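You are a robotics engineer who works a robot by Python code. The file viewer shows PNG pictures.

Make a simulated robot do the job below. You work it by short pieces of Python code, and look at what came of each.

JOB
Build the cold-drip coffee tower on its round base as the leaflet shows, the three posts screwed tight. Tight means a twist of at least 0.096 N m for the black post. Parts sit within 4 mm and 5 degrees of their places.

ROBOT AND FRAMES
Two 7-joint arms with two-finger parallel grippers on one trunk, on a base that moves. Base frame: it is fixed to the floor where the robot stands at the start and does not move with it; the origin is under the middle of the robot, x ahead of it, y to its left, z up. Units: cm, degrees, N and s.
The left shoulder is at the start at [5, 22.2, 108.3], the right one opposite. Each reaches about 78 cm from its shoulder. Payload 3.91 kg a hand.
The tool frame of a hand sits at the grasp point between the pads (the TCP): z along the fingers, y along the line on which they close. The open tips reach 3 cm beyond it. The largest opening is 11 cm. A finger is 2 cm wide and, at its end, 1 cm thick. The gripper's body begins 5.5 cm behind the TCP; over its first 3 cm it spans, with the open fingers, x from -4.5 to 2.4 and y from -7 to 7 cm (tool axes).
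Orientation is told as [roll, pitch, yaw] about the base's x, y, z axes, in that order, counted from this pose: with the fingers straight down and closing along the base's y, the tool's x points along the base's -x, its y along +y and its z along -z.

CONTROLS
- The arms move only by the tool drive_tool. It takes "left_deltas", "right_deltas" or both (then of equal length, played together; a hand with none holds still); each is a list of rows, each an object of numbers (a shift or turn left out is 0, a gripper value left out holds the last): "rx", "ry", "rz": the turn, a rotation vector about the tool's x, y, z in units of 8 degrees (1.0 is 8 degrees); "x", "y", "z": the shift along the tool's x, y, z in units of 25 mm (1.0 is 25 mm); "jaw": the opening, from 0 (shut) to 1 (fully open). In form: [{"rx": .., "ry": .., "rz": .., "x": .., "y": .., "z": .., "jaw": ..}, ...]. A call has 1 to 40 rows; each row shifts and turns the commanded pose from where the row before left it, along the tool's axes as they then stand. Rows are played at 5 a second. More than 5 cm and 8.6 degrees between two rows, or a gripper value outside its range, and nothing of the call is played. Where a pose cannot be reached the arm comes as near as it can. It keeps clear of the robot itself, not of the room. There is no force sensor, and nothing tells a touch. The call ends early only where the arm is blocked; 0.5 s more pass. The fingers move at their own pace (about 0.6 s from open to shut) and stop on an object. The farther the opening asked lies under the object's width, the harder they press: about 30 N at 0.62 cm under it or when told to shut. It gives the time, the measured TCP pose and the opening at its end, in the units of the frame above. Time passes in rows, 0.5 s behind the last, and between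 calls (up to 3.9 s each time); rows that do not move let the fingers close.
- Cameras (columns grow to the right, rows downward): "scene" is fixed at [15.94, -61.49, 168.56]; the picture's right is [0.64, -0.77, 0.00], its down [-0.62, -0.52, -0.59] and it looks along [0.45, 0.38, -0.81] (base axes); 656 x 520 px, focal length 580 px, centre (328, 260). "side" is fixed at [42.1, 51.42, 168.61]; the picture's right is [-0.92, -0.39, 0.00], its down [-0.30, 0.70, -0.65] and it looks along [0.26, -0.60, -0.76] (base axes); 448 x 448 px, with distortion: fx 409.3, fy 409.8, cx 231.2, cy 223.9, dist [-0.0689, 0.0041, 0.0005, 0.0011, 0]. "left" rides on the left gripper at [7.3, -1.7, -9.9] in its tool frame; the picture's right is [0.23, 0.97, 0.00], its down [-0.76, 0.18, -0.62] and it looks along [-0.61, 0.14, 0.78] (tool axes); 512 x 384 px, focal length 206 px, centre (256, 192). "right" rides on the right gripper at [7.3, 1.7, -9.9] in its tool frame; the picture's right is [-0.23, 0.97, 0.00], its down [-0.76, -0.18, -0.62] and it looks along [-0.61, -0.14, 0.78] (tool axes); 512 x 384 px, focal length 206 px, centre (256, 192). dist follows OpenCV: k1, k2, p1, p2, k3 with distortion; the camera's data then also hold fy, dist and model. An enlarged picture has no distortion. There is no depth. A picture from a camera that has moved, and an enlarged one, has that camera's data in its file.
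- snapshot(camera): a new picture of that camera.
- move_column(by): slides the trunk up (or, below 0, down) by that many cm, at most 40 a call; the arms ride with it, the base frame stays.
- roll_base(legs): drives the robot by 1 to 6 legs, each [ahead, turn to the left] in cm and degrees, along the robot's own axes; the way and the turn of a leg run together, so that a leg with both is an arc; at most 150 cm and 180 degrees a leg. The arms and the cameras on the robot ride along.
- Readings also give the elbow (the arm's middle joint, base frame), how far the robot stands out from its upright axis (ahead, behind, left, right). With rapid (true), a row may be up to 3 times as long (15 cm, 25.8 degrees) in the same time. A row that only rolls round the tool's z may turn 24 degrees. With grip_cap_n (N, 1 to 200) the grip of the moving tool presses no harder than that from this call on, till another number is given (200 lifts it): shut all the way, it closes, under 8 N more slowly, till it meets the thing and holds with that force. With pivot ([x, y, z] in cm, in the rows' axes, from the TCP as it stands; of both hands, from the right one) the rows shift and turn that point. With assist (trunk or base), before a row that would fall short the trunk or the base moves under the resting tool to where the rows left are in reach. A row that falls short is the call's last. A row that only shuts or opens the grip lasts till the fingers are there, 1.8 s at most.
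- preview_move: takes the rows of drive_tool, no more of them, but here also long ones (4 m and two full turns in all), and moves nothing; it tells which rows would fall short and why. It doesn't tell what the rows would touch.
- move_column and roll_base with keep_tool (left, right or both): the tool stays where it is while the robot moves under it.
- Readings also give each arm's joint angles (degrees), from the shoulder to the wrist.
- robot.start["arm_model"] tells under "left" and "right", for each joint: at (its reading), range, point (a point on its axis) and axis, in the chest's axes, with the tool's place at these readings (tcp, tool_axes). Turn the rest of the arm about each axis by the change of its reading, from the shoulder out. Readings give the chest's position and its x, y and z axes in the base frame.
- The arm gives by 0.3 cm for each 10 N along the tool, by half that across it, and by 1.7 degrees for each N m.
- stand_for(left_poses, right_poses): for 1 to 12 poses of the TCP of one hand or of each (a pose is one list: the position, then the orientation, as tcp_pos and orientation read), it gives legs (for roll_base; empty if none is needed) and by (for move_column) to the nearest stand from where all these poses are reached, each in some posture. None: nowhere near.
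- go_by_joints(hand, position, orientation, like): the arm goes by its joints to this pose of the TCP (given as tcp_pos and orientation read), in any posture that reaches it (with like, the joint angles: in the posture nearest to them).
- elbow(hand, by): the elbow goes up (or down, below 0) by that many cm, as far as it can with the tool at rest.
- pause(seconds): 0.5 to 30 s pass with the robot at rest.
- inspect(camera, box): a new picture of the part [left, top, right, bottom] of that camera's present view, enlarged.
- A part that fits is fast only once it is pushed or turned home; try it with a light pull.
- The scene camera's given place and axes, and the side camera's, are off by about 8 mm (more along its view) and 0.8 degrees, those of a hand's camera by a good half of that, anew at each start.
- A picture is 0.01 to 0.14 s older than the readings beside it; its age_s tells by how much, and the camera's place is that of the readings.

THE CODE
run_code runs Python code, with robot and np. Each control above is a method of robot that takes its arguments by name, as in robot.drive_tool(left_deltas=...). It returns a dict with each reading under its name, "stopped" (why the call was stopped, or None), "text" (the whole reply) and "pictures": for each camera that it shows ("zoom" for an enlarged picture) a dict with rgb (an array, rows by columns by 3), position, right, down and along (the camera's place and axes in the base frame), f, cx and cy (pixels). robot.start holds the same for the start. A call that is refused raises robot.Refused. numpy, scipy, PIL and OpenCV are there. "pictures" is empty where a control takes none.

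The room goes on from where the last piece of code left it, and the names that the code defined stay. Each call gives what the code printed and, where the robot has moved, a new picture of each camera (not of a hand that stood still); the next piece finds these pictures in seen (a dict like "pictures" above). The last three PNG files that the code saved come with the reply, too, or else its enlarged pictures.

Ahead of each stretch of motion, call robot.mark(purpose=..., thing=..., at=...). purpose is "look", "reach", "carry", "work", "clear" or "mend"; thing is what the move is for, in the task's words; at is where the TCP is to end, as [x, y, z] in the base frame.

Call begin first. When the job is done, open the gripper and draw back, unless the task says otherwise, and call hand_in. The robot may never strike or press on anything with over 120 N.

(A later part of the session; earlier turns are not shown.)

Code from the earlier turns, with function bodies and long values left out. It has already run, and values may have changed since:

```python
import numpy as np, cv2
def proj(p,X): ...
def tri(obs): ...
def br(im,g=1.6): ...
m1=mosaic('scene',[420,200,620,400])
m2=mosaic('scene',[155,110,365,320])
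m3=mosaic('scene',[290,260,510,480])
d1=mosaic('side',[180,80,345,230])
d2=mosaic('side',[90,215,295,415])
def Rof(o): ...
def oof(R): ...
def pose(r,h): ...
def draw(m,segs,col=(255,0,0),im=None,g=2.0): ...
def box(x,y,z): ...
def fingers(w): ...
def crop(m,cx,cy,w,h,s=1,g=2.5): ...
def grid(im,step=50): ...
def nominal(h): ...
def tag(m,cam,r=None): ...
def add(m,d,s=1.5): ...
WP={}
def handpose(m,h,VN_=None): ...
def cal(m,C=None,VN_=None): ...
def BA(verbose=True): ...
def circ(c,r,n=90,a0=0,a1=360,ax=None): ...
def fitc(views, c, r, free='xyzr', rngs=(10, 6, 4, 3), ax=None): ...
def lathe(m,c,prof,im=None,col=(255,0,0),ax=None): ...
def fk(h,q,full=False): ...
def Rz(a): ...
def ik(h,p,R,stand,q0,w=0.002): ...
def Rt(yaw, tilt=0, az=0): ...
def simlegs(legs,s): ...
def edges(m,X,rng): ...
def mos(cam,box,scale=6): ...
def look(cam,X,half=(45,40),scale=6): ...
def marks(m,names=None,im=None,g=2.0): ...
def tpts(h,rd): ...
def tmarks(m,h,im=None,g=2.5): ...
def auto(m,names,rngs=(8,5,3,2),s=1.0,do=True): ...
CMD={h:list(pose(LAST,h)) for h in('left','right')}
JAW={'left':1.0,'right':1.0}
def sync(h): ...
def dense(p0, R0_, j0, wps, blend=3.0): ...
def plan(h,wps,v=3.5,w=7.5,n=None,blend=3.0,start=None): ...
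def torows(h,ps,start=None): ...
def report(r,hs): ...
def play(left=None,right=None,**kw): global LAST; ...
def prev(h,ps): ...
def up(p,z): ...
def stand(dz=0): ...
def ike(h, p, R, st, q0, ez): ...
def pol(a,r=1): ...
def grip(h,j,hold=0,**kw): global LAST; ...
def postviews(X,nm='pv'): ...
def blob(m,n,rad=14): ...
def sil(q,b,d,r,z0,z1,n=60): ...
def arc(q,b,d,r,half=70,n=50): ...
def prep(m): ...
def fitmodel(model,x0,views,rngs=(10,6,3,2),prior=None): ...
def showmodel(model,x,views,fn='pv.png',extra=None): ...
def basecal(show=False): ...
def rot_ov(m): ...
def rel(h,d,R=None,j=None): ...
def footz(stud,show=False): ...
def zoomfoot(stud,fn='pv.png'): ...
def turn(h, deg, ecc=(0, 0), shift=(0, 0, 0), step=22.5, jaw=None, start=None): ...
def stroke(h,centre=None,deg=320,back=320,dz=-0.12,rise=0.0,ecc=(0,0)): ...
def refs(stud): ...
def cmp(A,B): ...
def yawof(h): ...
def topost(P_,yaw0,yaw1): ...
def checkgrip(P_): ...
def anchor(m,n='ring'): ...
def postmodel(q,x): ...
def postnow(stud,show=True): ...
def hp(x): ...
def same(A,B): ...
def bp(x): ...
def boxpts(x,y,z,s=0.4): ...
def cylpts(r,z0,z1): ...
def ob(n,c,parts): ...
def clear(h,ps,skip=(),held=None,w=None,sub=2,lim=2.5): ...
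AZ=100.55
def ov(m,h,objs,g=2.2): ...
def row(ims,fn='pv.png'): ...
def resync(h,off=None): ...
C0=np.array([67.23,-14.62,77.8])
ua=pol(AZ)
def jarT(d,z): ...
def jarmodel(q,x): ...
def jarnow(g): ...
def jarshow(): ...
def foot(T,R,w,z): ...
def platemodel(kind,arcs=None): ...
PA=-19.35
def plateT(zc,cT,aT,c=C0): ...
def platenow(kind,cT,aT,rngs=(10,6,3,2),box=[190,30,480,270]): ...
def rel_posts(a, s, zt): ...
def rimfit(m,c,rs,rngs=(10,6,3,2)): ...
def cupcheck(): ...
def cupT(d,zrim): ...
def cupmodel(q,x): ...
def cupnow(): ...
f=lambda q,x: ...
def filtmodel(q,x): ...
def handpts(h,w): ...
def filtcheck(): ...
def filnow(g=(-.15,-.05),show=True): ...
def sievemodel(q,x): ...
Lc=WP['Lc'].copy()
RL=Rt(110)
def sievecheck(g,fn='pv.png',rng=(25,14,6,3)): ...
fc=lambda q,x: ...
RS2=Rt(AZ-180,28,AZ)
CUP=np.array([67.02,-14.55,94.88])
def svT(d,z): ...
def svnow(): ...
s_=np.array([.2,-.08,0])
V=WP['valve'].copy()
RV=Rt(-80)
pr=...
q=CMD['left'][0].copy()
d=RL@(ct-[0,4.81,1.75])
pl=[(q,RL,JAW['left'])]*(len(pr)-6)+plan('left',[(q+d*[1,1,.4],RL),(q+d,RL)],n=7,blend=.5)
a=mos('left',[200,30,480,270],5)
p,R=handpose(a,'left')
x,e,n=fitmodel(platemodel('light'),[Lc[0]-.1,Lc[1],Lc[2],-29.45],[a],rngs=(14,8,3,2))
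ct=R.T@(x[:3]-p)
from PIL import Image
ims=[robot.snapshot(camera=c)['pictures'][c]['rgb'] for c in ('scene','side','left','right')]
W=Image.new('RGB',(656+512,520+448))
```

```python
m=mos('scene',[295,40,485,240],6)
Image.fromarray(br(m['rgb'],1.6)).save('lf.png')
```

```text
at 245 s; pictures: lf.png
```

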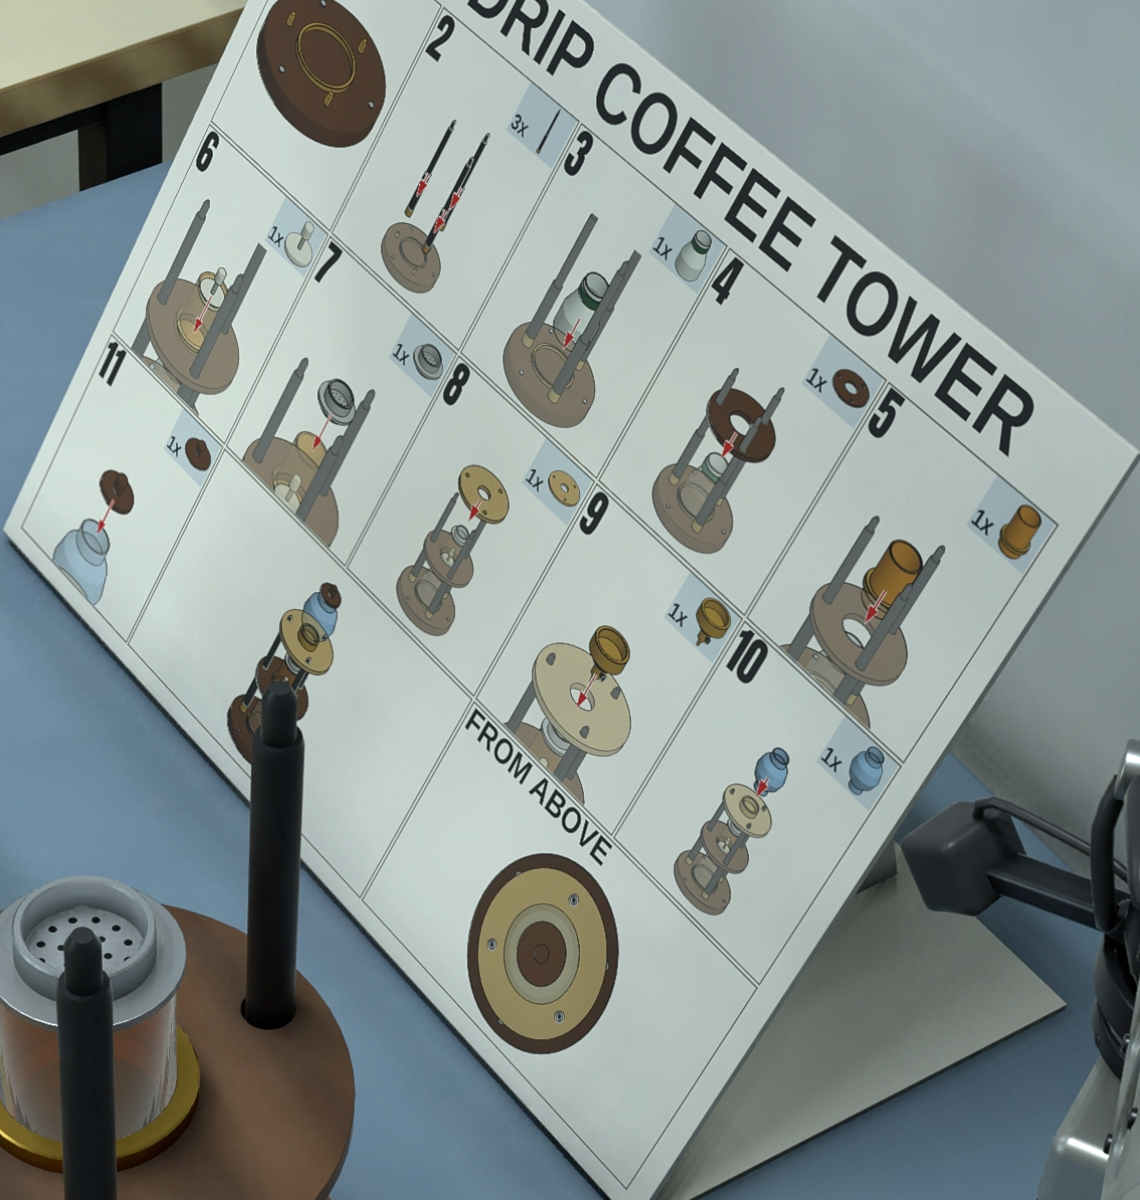

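```python
RL=CMD['left'][1].copy()
pg=CMD['left'][0]+RL@np.array([-0.25,-0.05,0])
robot.mark(purpose='reach',thing='light plate',at=[float(v) for v in pg])
play(left=[(pg,RL,0.69),(pg,RL,0.62),(pg,RL,0.0),(pg,RL,0.0),(pg,RL,0.0)],grip_cap_n=200)
a=mos('left',[190,30,480,270],5);p,R=handpose(a,'left')
cT=np.array([0,4.81,1.79]);aT=-29.63-110
x,e,n=fitmodel(platemodel('light'),[*(p+R@cT),aT+oof(R)[2],0,0],[a])
cT=R.T@(x[:3]-p);aT=x[3]-oof(R)[2]
print(x.round(2),e,cT.round(2),aT)
showmodel(platemodel('light'),x,[a])
```

```text
left t 246.2 pos [74.65 10.42 80.43] ori [0.1, 0.1, 109.9] w 5.94 err [ 0.01 -0.09  0.17] [-0.13  0.06 -0.1 ] 
  q [81.3, 43.2, -114.5, 90.5, -97.5, 59.7, -16.1] elbow [58.2, 29.13, 114.36] chest z 118.42
[ 7.021e+01  8.710e+00  7.864e+01 -2.974e+01  2.000e-02 -2.000e-02] 0.46 [0.1  4.75 1.8 ] -139.64260631227282
at 246 s; pictures: scene, left, side, pv.png
```

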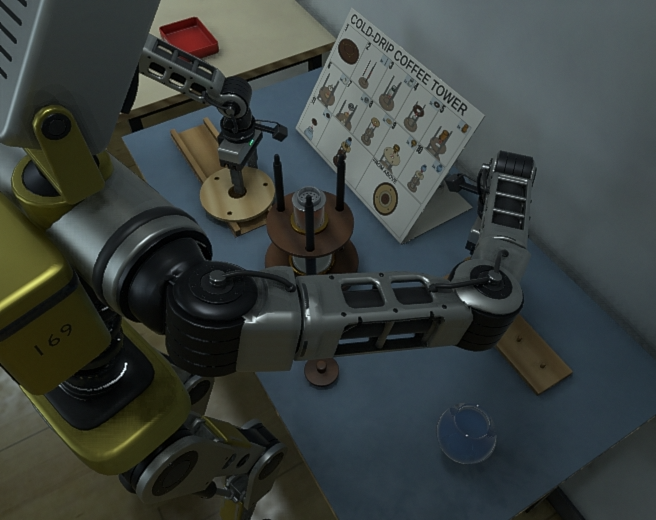

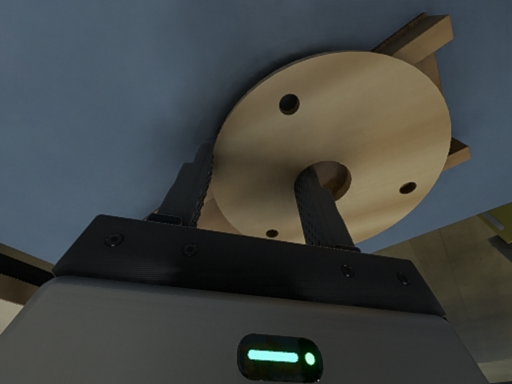

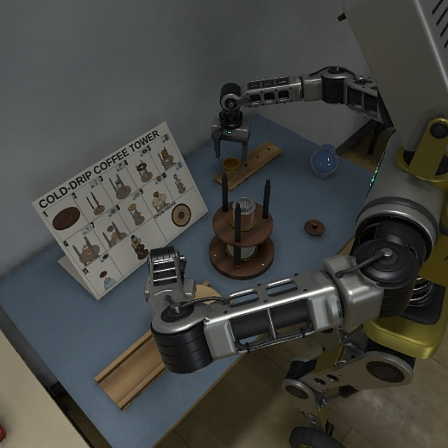

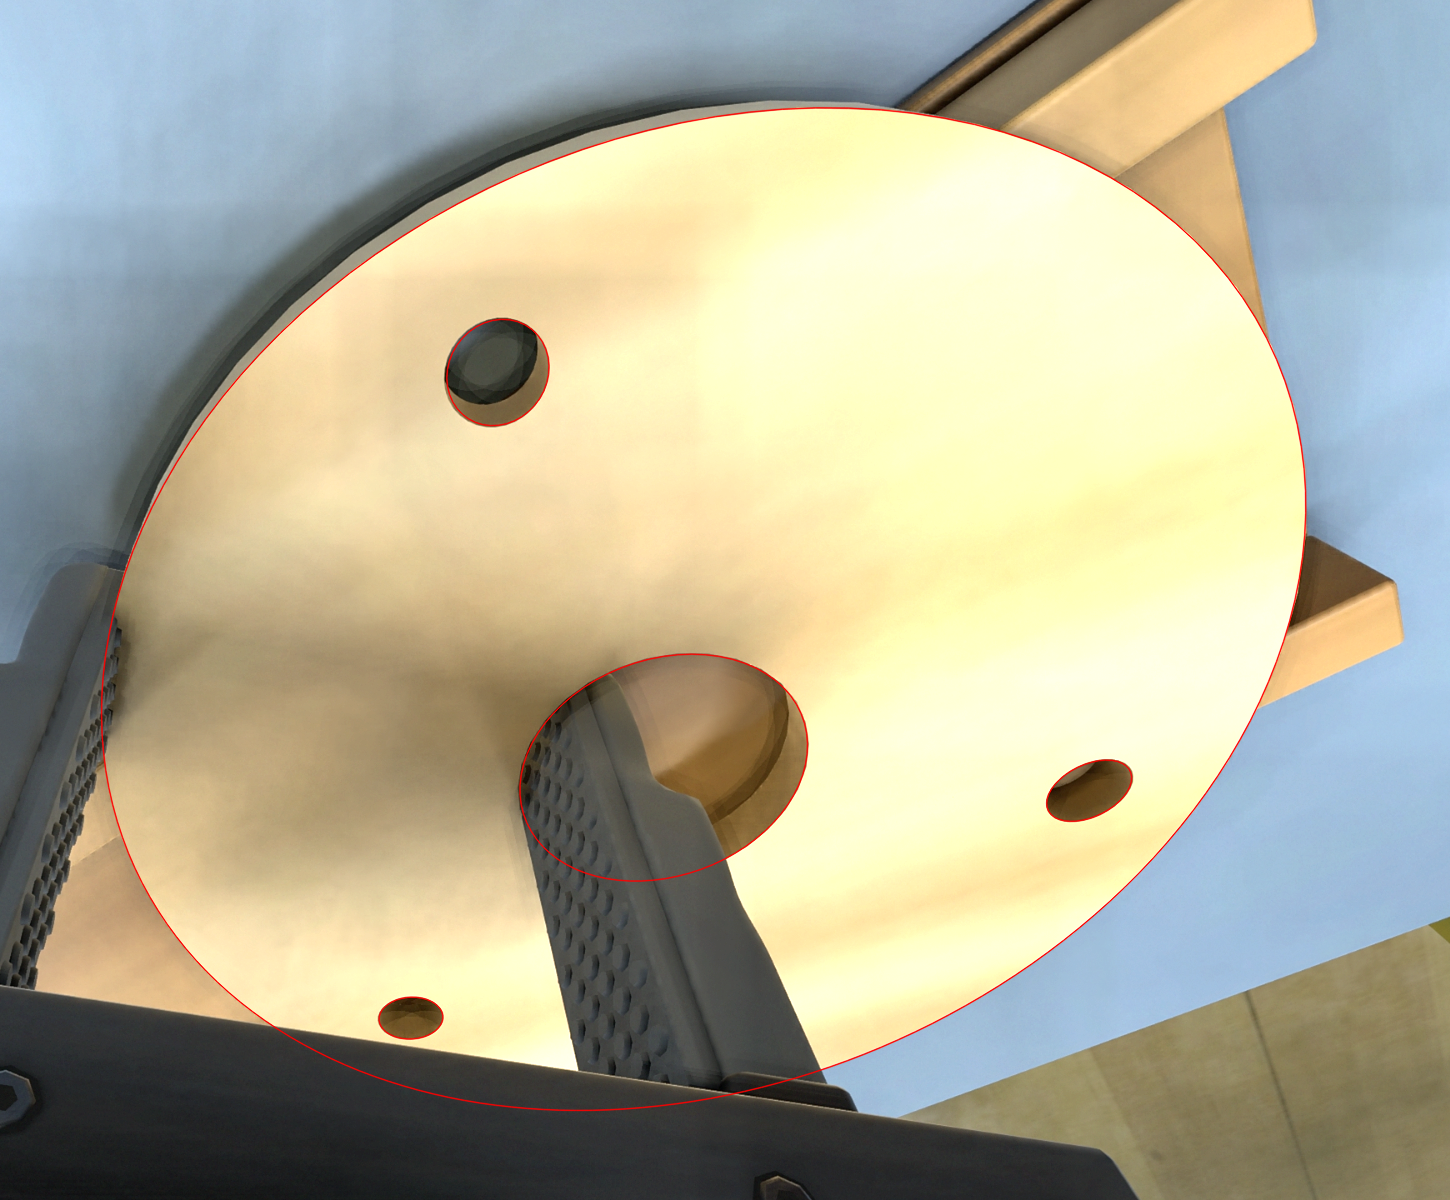

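```python
pH,RH=plateT(104.3,cT,aT);print(pH,oof(RH))
p0=CMD['left'][0]
RL=CMD['left'][1]
wps=[(up(p0,85.0),RL,0.0),(np.array([74.0,6.0,106.0]),RH,0.0,9.0),(up(pH,108.0),RH,0.0,4.0),(pH,RH,0.0)]
psL=plan('left',wps,v=3.5)
held=np.vstack([circ(cT+[0,0,dz],7.9,60) for dz in(0,0.8)]+[circ(cT+[0,0,0.8],r_,40) for r_ in (6.2,4)])
print(len(psL));clear('left',psL,skip=('light',),held=held,w=5.94,lim=4);prev('left',psL)
for p,R,j in psL: print(p.round(1),round(oof(R)[2],1))
```

```text
[ 71.28223764 -12.13882146 106.1007003 ] [  0.           0.         120.29260631]
15
clearances [(('postA', 'held'), (0.97, 8)), (('postB', 'held'), (1.3, 14)), (('postC', 'held'), (1.3, 14)), (('table', 'finger'), (2.05, 0)), (('table', 'held'), (2.45, 0)), (('postA', 'finger'), (2.75, 11))]
every row is in reach
[74.6 10.5 81.7] 110.0
[74.6 10.4 84.7] 110.0
[74.5  9.9 87.9] 111.4
[74.5  9.2 91.1] 113.0
[74.4  8.5 94.3] 114.6
[74.3  7.8 97.5] 116.1
[ 74.1   6.8 100.6] 117.8
[ 73.8   5.  103.3] 119.7
[ 73.5   2.5 105.4] 120.3
[ 73.   -0.5 106.6] 120.3
[ 72.5  -3.7 107.1] 120.3
[ 72.1  -6.9 107.4] 120.3
[ 71.6 -10.2 107.8] 120.3
[ 71.3 -12.1 107.3] 120.3
[ 71.3 -12.1 106.1] 120.3
at 246 s; pictures: scene, side
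```

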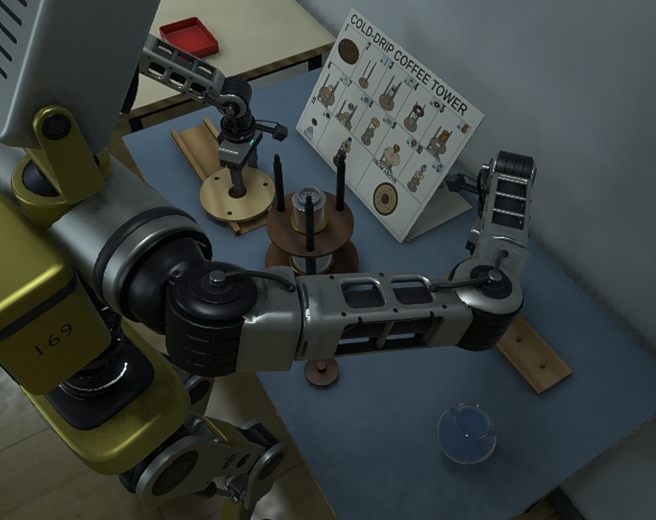

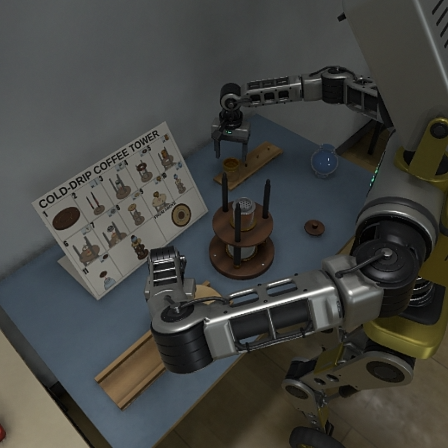

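```python
wps=[(up(p0,85.0),RL,0.0),(np.array([74.3,9.0,109.5]),RH,0.0,8.0),(up(pH,109.0),RH,0.0,3.0),(pH,RH,0.0)]
psL=plan('left',wps,v=3.3)
print(len(psL));clear('left',psL[:-2],skip=('light',),held=held,w=5.94,lim=5)
t=robot.preview_move(left_deltas=torows('left',psL))['text'];print(t)
assert 'every row' in t
robot.mark(purpose='carry',thing='light plate',at=[float(v) for v in pH])
play(left=psL)
x,y,a,s,d=platenow('light',cT,aT)
rel_posts(a,s,102.2)
```

```text
18
clearances [(('table', 'finger'), (2.0, 0)), (('table', 'held'), (2.4, 0)), (('postB', 'held'), (4.16, 15)), (('postC', 'held'), (4.16, 15)), (('postA', 'finger'), (4.18, 14)), (('postA', 'held'), (4.18, 15))]
every row is in reach
left t 250.2 pos [ 71.29 -12.08 106.1 ] ori [0.0, -0.1, 120.3] w 5.93 err [ 0.01  0.06 -0.  ] [0.09 0.05 0.01] 
  q [107.3, 14.4, -98.6, 90.7, -73.3, 85.7, 18.0] elbow [63.35, 15.46, 126.56] chest z 118.4
hand cam: plate [ 6.721e+01 -1.454e+01  1.043e+02 -1.961e+01  3.000e-02 -6.000e-02] 0.49 in tool [0.06 4.76 1.8 ] -139.91
scene: plate [ 6.7230e+01 -1.4680e+01  1.0448e+02 -1.9490e+01  1.0000e-02 -4.0000e-02] 0.16 centre err [-0.   -0.06] angle err -0.14
numpy/_core/fromnumeric.py:3860: RuntimeWarning: Mean of empty slice.
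  return _methods._mean(a, axis=axis, dtype=dtype,
numpy/_core/_methods.py:144: RuntimeWarning: invalid value encountered in scalar divide
  ret = ret.dtype.type(ret / rcount)
left [array([-0.17, -0.02]), array([-0.12,  0.02]), array([-0.17, -0.02])]
scene [array([-0.06,  0.22]), array([0., 0.]), array([ 0.26, -0.11])]
at 250 s; pictures: scene, left, side, pv.png
```

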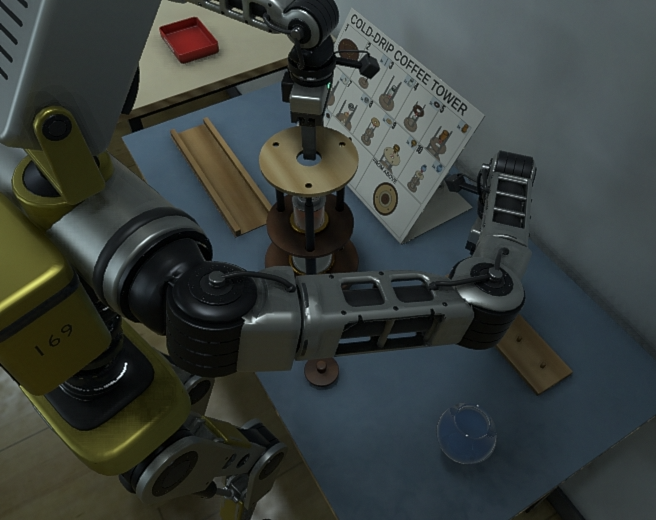

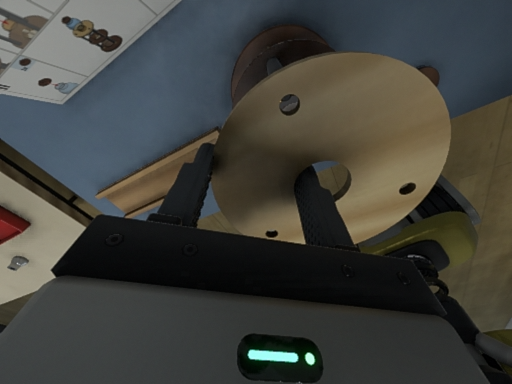

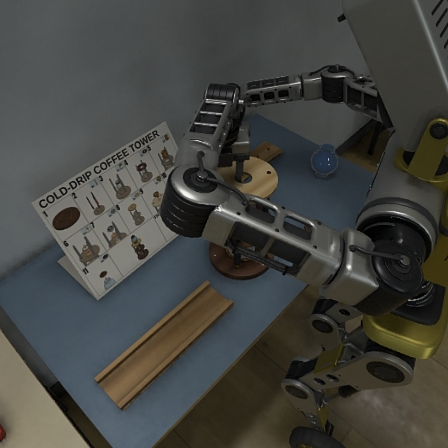

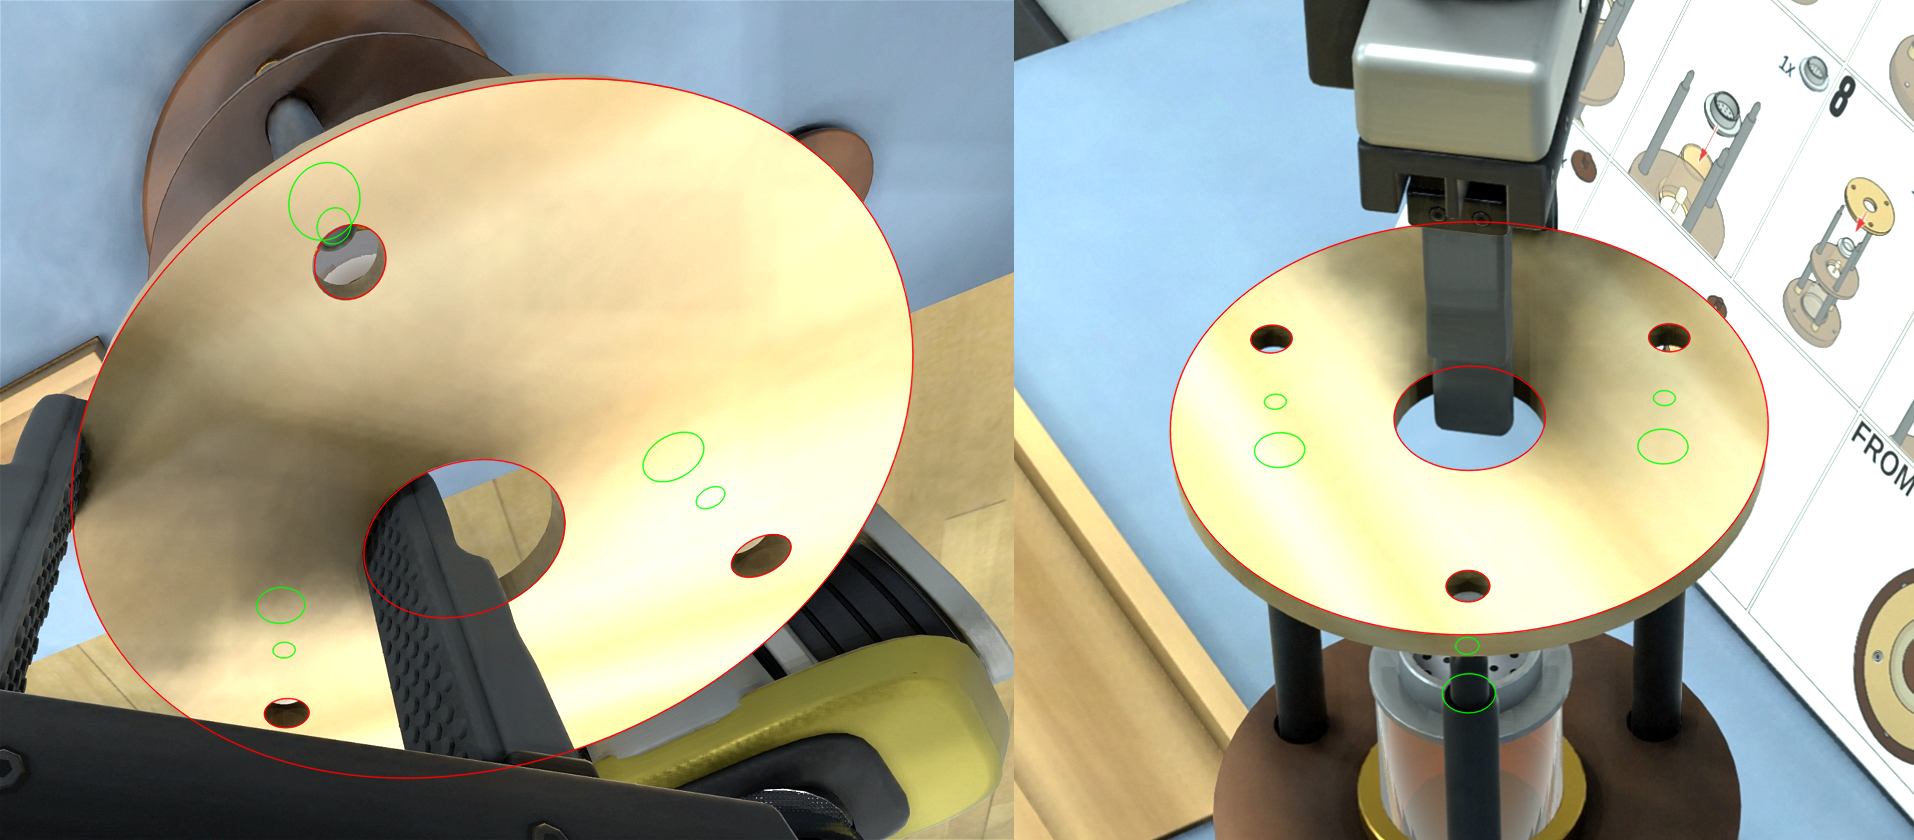

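```python
pR,RR=CMD['left'];cT=np.array([0.06,4.76,1.8])
cc=pR+RR@cT+np.array([-0.10,-0.04,0])
RH=Rt(oof(RR)[2]+0.2)
def pz(z): return up(cc,z)-RH@cT
robot.mark(purpose='carry',thing='light plate',at=[float(v) for v in pz(101.15)])
play(left=[(pz(z),RH,0.0) for z in (103.8,103.3,102.9,102.55,102.3)])
x,y,a,s,d=platenow('light',cT,-139.9)
```

```text
left t 251.6 pos [ 71.14 -12.08 104.24] ori [0.0, 0.0, 120.4] w 5.93 err [-0.03  0.08  0.14] [ 0.    0.   -0.09] 
  q [105.5, 14.5, -99.9, 91.7, -75.1, 83.8, 18.7] elbow [63.49, 15.72, 125.76] chest z 118.4
hand cam: plate [ 6.7070e+01 -1.4550e+01  1.0244e+02 -1.9470e+01  2.0000e-02 -4.0000e-02] 0.45 in tool [0.07 4.76 1.8 ] -139.87
scene: plate [ 6.7130e+01 -1.4610e+01  1.0249e+02 -1.9480e+01  0.0000e+00 -3.0000e-02] 0.13 centre err [-0.1   0.01] angle err -0.13
at 252 s; pictures: scene, left, side, pv.png
```

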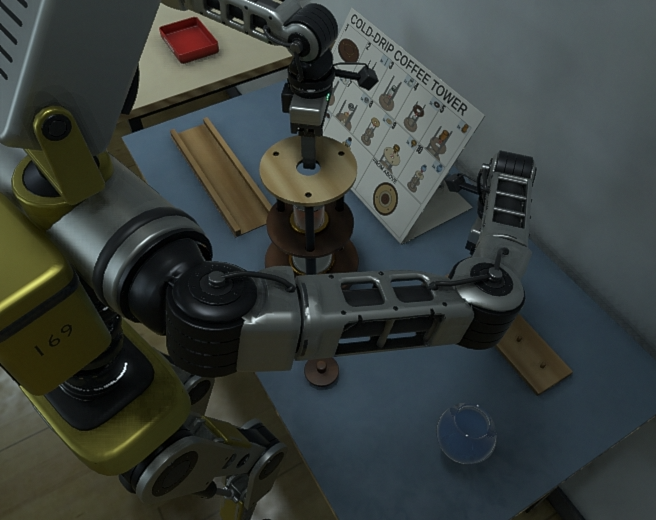

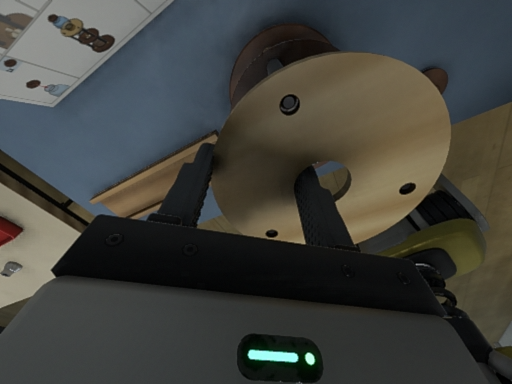

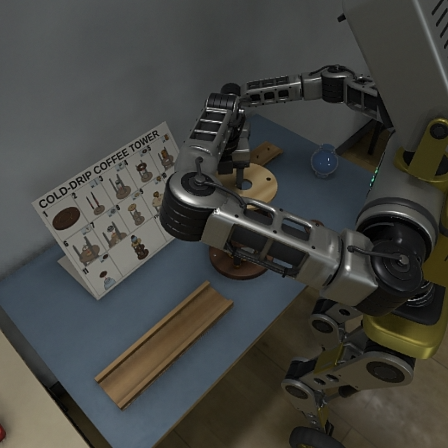

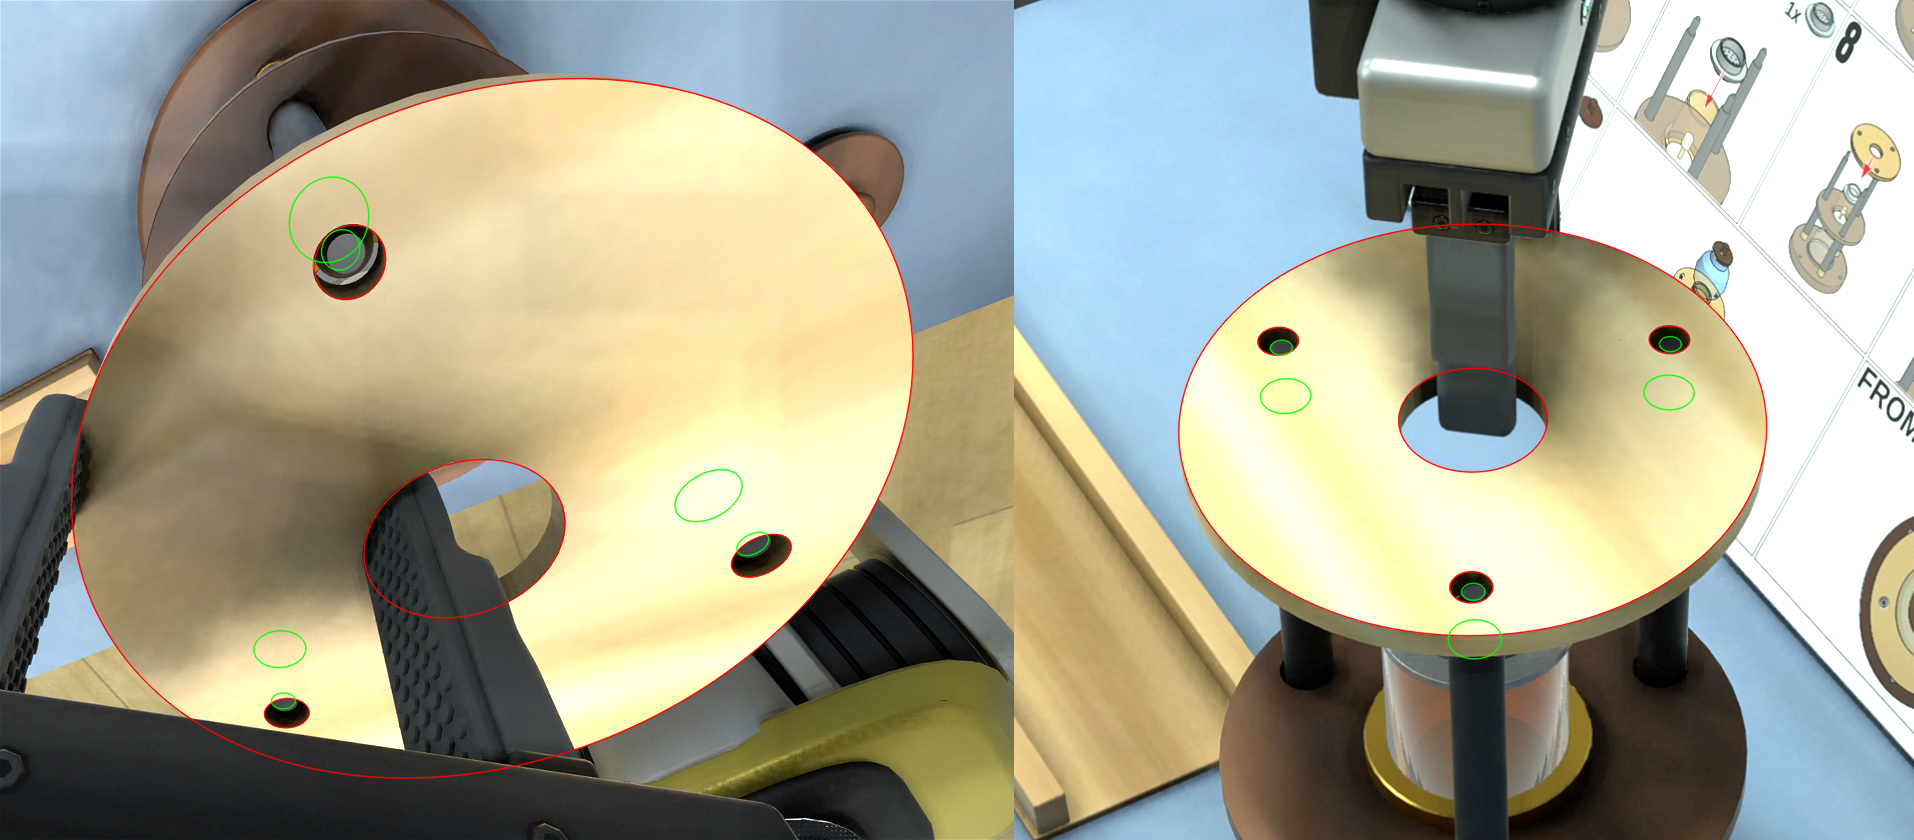

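```python
cc=cc+np.array([0.03,-0.03,0])
play(left=[(pz(z),RH,0.0) for z in (101.9,101.5,101.2,101.0,100.88)])
x,y,a,s,d=platenow('light',cT,-139.9)
```

```text
left t 252.6 pos [ 71.17 -12.08 103.11] ori [0.2, 0.1, 120.2] w 5.93 err [-0.03  0.11  0.43] [-0.19  0.12 -0.29] 
  q [104.3, 14.4, -100.7, 92.1, -76.3, 82.5, 19.0] elbow [63.37, 15.55, 125.15] chest z 118.4
hand cam: plate [ 6.7080e+01 -1.4540e+01  1.0132e+02 -1.9760e+01  4.0000e-02 -1.0000e-02] 0.49 in tool [0.06 4.76 1.81] -139.96
scene: plate [ 6.7100e+01 -1.4690e+01  1.0126e+02 -1.9510e+01  2.0000e-02 -1.0000e-02] 0.19 centre err [-0.13 -0.07] angle err -0.16
at 253 s; pictures: scene, left, side, pv.png
```

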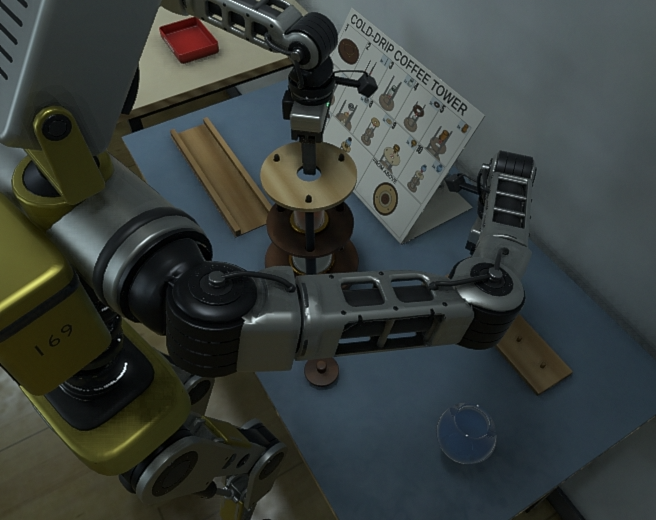

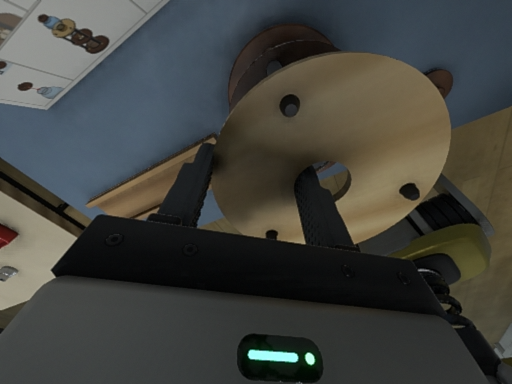

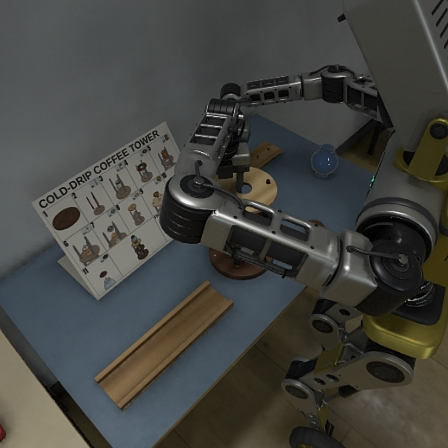

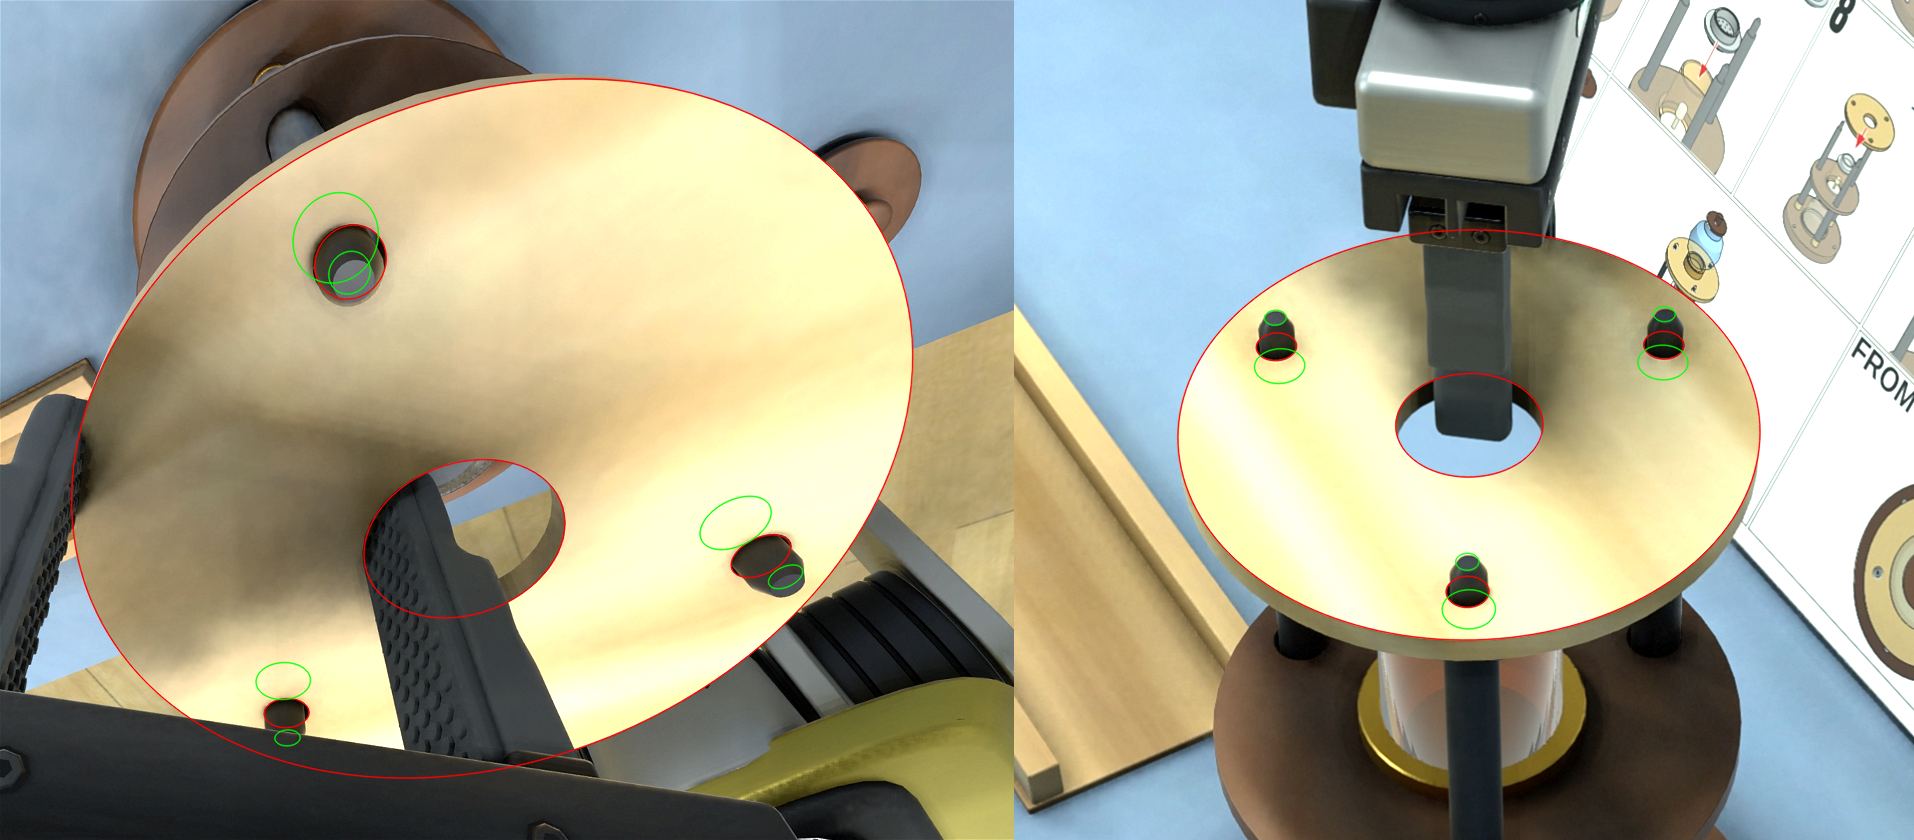

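```python
V=WP['valve']
a=look('right',V,(60,60),6);d=look('side',V-[0,0,2],(20,22),6)
x,e,n=rimfit(a,V,[2.7,2.25]);print(x.round(2),e,n)
p,R=handpose(a,'right');print('tool',(R.T@(x-p)).round(2),p)
f=lambda q,y:[circ(y[:3],y[3],120),circ(y[:3],y[4],120)]
y,e,n=fitmodel(f,[*x,2.7,2.25],[a],prior=np.array([1,1,.01,1,1]));print(y.round(2),e)
d2_=crop(d,d['rgb'].shape[1]/2,d['rgb'].shape[0]/2,d['rgb'].shape[1],d['rgb'].shape[0],2.5)
row([lathe(a,x,[(2.7,0),(2.25,0),(2.7,-1.8)]),lathe(d2_,x,[(2.7,0),(2.25,0),(2.7,-1.8)]),br(d2_['rgb'],2.2)])
```

```text
[ 82.04 -41.48  83.49] 0.71 231
tool [ 0.2  -0.01  4.45] [ 82.08 -41.7   87.93]
[ 82.04 -41.5   83.49   2.71   2.22] 0.22
at 253 s; pictures: pv.png
```

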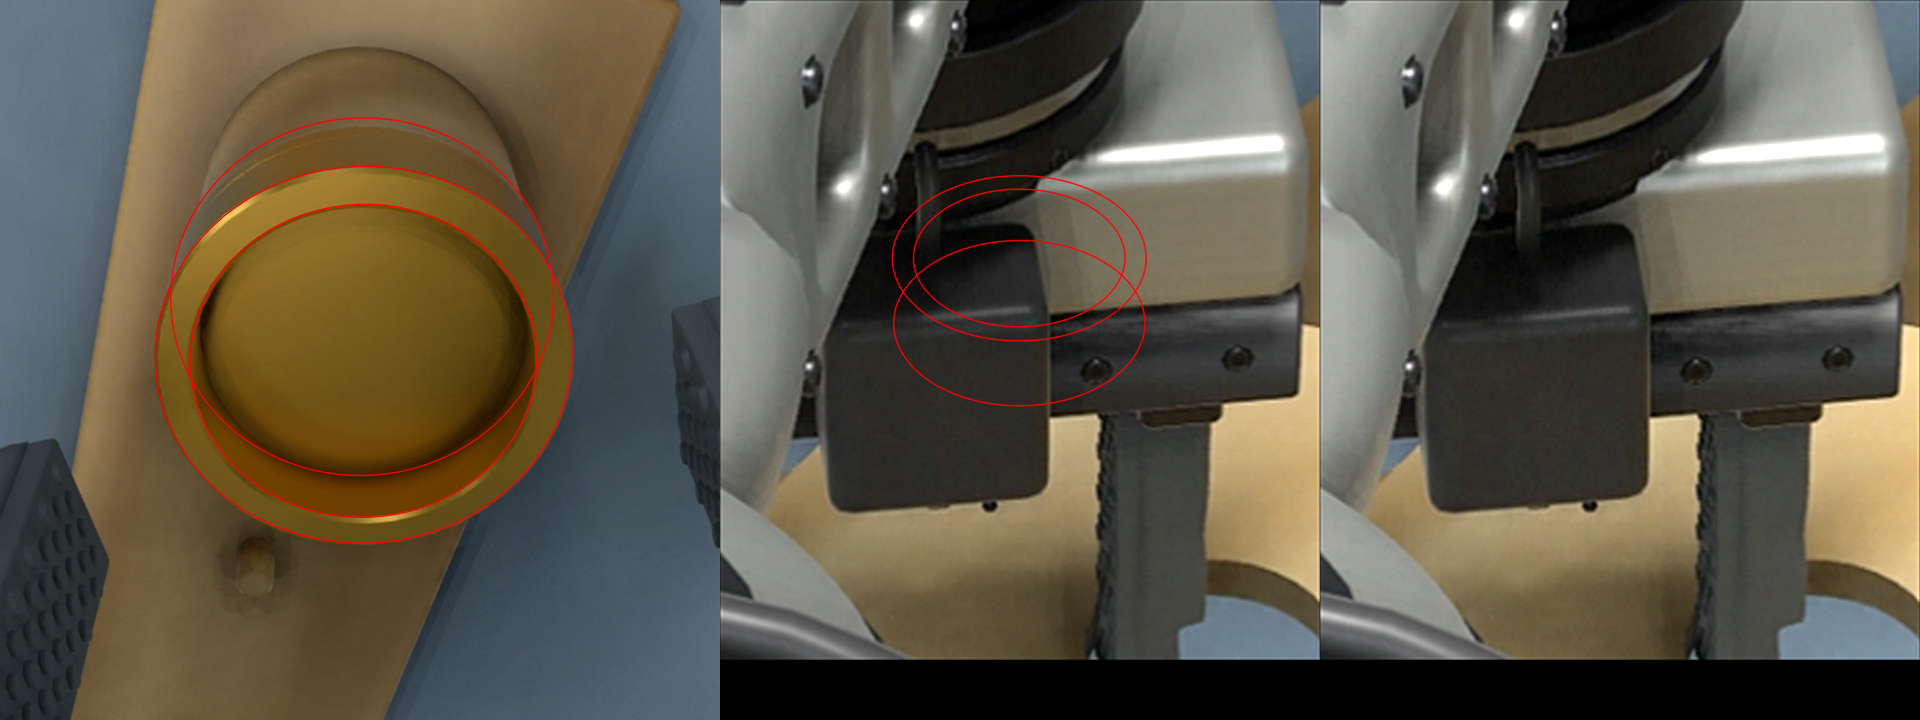

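```python
ob('light',C0,[(7.9,100.4,101.2)])
pL,RLc=CMD['left']
p1=up(pL,103.0)
PARK=np.array([71.0,16.0,101.0])
psL=[(p1,RLc,0.60),(p1,RLc,0.655),(p1,RLc,0.655)]
j0=JAW['left'];JAW['left']=0.655
psL+=plan('left',[(up(pL,109.5),RLc,0.655,3.0),(np.array([71.2,2,109.0]),RLc,0.655,6),(PARK,RLc,0.655)],v=3.5,start=(p1,RLc))
JAW['left']=j0
clear('left',psL[5:],w=7.2,lim=4)
RV=CMD['right'][1]
pv_=np.array([82.02,-41.50,84.75])
psR=plan('right',[(pv_,RV,0.64)],v=1.2)
print(len(psL),len(psR))
t=robot.preview_move(left_deltas=torows('left',psL))['text'];print(t)
assert 'every row' in t
robot.mark(purpose='clear',thing='light plate',at=[float(v) for v in PARK])
play(left=psL[:8])
robot.mark(purpose='reach',thing='brass valve',at=[float(v) for v in pv_])
play(left=psL[8:],right=psR)
a2=look('right',V,(70,70),6);d=look('side',V-[0,0,2],(20,22),6)
y,e,n=fitmodel(f,[*x,2.7,2.25],[a,a2]);print(y.round(2),e)
y2,e,n=fitmodel(f,y,[a2,d],rngs=(6,3,2));print(y2.round(2),e)
p,R=handpose(a2,'right');print('tool',(R.T@(y[:3]-p)).round(2),(R.T@(y2[:3]-p)).round(2),p)
d2_=crop(d,d['rgb'].shape[1]/2,d['rgb'].shape[0]/2,d['rgb'].shape[1],d['rgb'].shape[0],2.5)
row([lathe(a2,y[:3],[(y[3],0),(y[4],0),(y[3],-1.5)]),lathe(d2_,y[:3],[(y[3],0),(y[4],0),(y[3],-1.5)]),br(d2_['rgb'],2.2)])
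```

```text
clearances [(('light', 'finger'), (1.8, 0)), (('postA', 'finger'), (3.55, 0))]
16 5
every row is in reach
left t 254.7 pos [ 71.15  -4.21 109.19] ori [0.1, 0.3, 120.3] w 7.23 err [-0.05 -0.2  -0.02] [-0.31 -0.07 -0.19] 
  q [111.2, 28.9, -97.8, 99.9, -71.2, 89.3, 13.1] elbow [61.11, 22.91, 127.85] chest z 118.37
left t 256.9 pos [ 70.76  15.95 101.01] ori [0.1, 0.1, 120.3] w 7.23 err [-0.24 -0.05  0.01] [-0.14  0.04 -0.19] 
  q [104.6, 64.1, -104.7, 111.7, -84.5, 86.1, -9.9] elbow [50.7, 36.47, 121.79] chest z 118.45
right t 256.9 pos [ 82.12 -41.66  84.63] ori [0.1, 0.3, -80.2] w 7.11 err [ 0.1  -0.16 -0.12] [ 0.31 -0.05 -0.2 ] 
  q [72.0, 36.6, -87.0, 60.5, -98.5, 76.1, -78.4] elbow [55.17, -50.14, 110.71] chest z 118.45
[ 82.02 -41.98  82.55   2.88   2.38] 0.59
[ 82.12 -41.64  83.     2.8    2.3 ] 0.37
tool [-0.31 -0.15  2.08] [ 0.01 -0.    1.63] [ 82.12 -41.66  84.63]
at 257 s; pictures: scene, right, left, side
```

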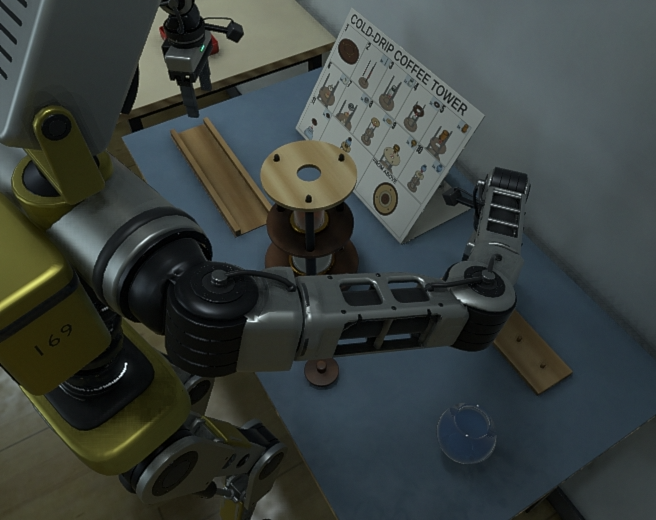

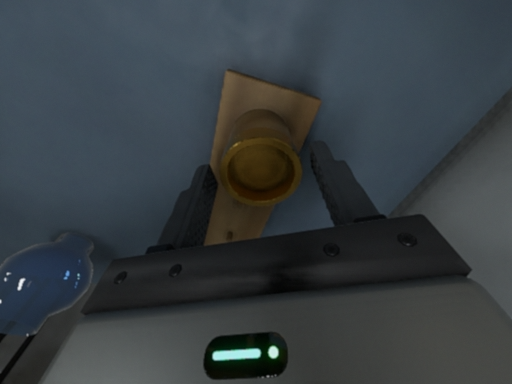

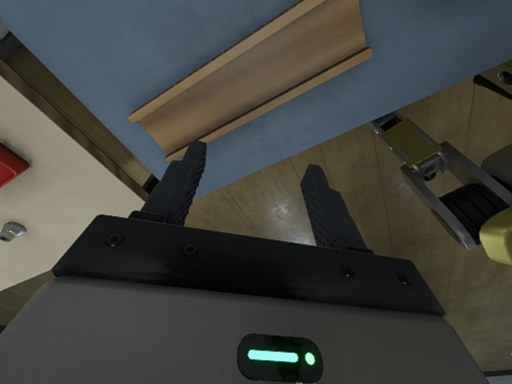

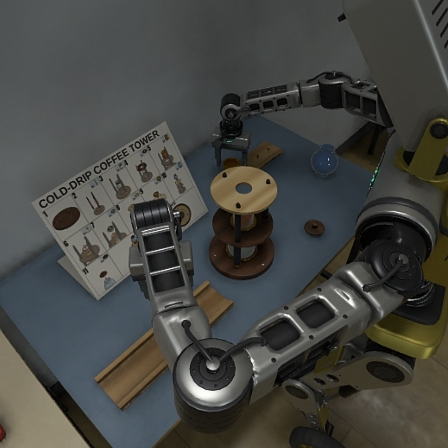

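View /tmp/pv.png

```text
The path /tmp/pv.png does not exist. Please provide a valid path.
```

```python
row([lathe(a2,y2[:3],[(y2[3],0),(y2[4],0),(y2[3],-1.5)]),lathe(d2_,y2[:3],[(y2[3],0),(y2[4],0),(y2[3],-1.5)])],'v1.png')
s=look('scene',up(C0,101.2),(60,50));dd=look('side',up(C0,101.2),(45,35))
xp,e,n=fitmodel(platemodel('light'),[*C0[:2],101.2,PA,0,0],[s,dd]);print(xp.round(2),e)
```

```text
[ 6.715e+01 -1.464e+01  1.012e+02 -1.951e+01 -1.000e-02 -1.000e-02] 0.2
at 257 s; pictures: v1.png
```

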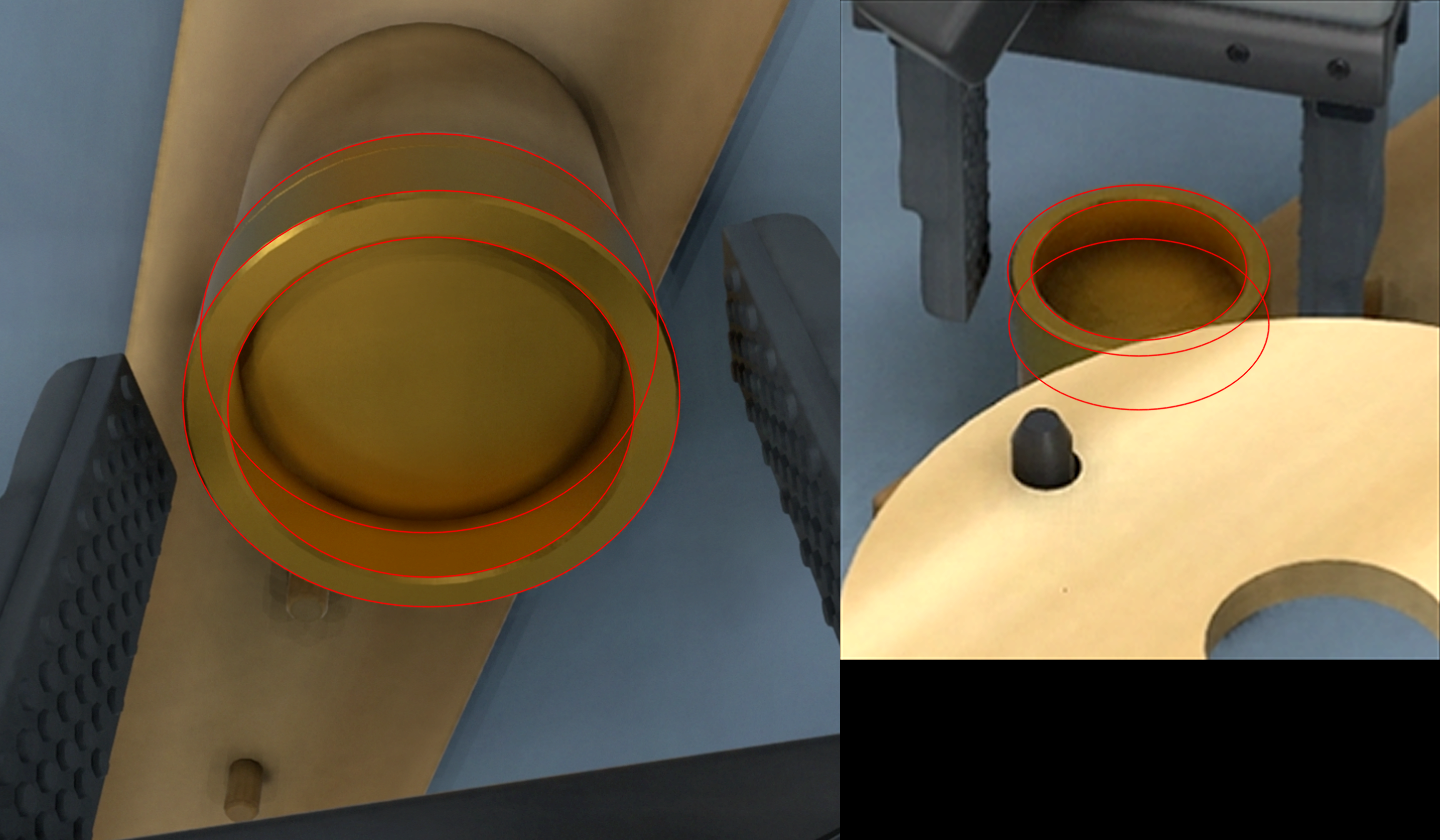

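```python
Vc=y2[:3].copy()
ims=[]
for m in (m1,m2,m3,d1,d2):
    q=cal(m);u,v=proj(q,Vc-[0,0,2])[0];H,W=m['rgb'].shape[:2]
    if 0<u<W and 0<v<H:
        k=q['f']/np.linalg.norm(q['position']-Vc);c_=crop(m,u,v,k*10,k*11,55/k)
        ims.append(br(c_['rgb'],2.2));ims.append(lathe(c_,Vc,[(2.8,0),(2.8,-1.2),(2.8,-1.8)]))
        print(m['cam'])
row(ims[:4],'v2.png')
lf=mos('scene',[388,132,424,166],6);c_=crop(lf,108,102,216,204,4)
Image.fromarray(br(c_['rgb'],1.6)).save('v3.png')
```

```text
scene
scene
side
at 257 s; pictures: v3.png
```

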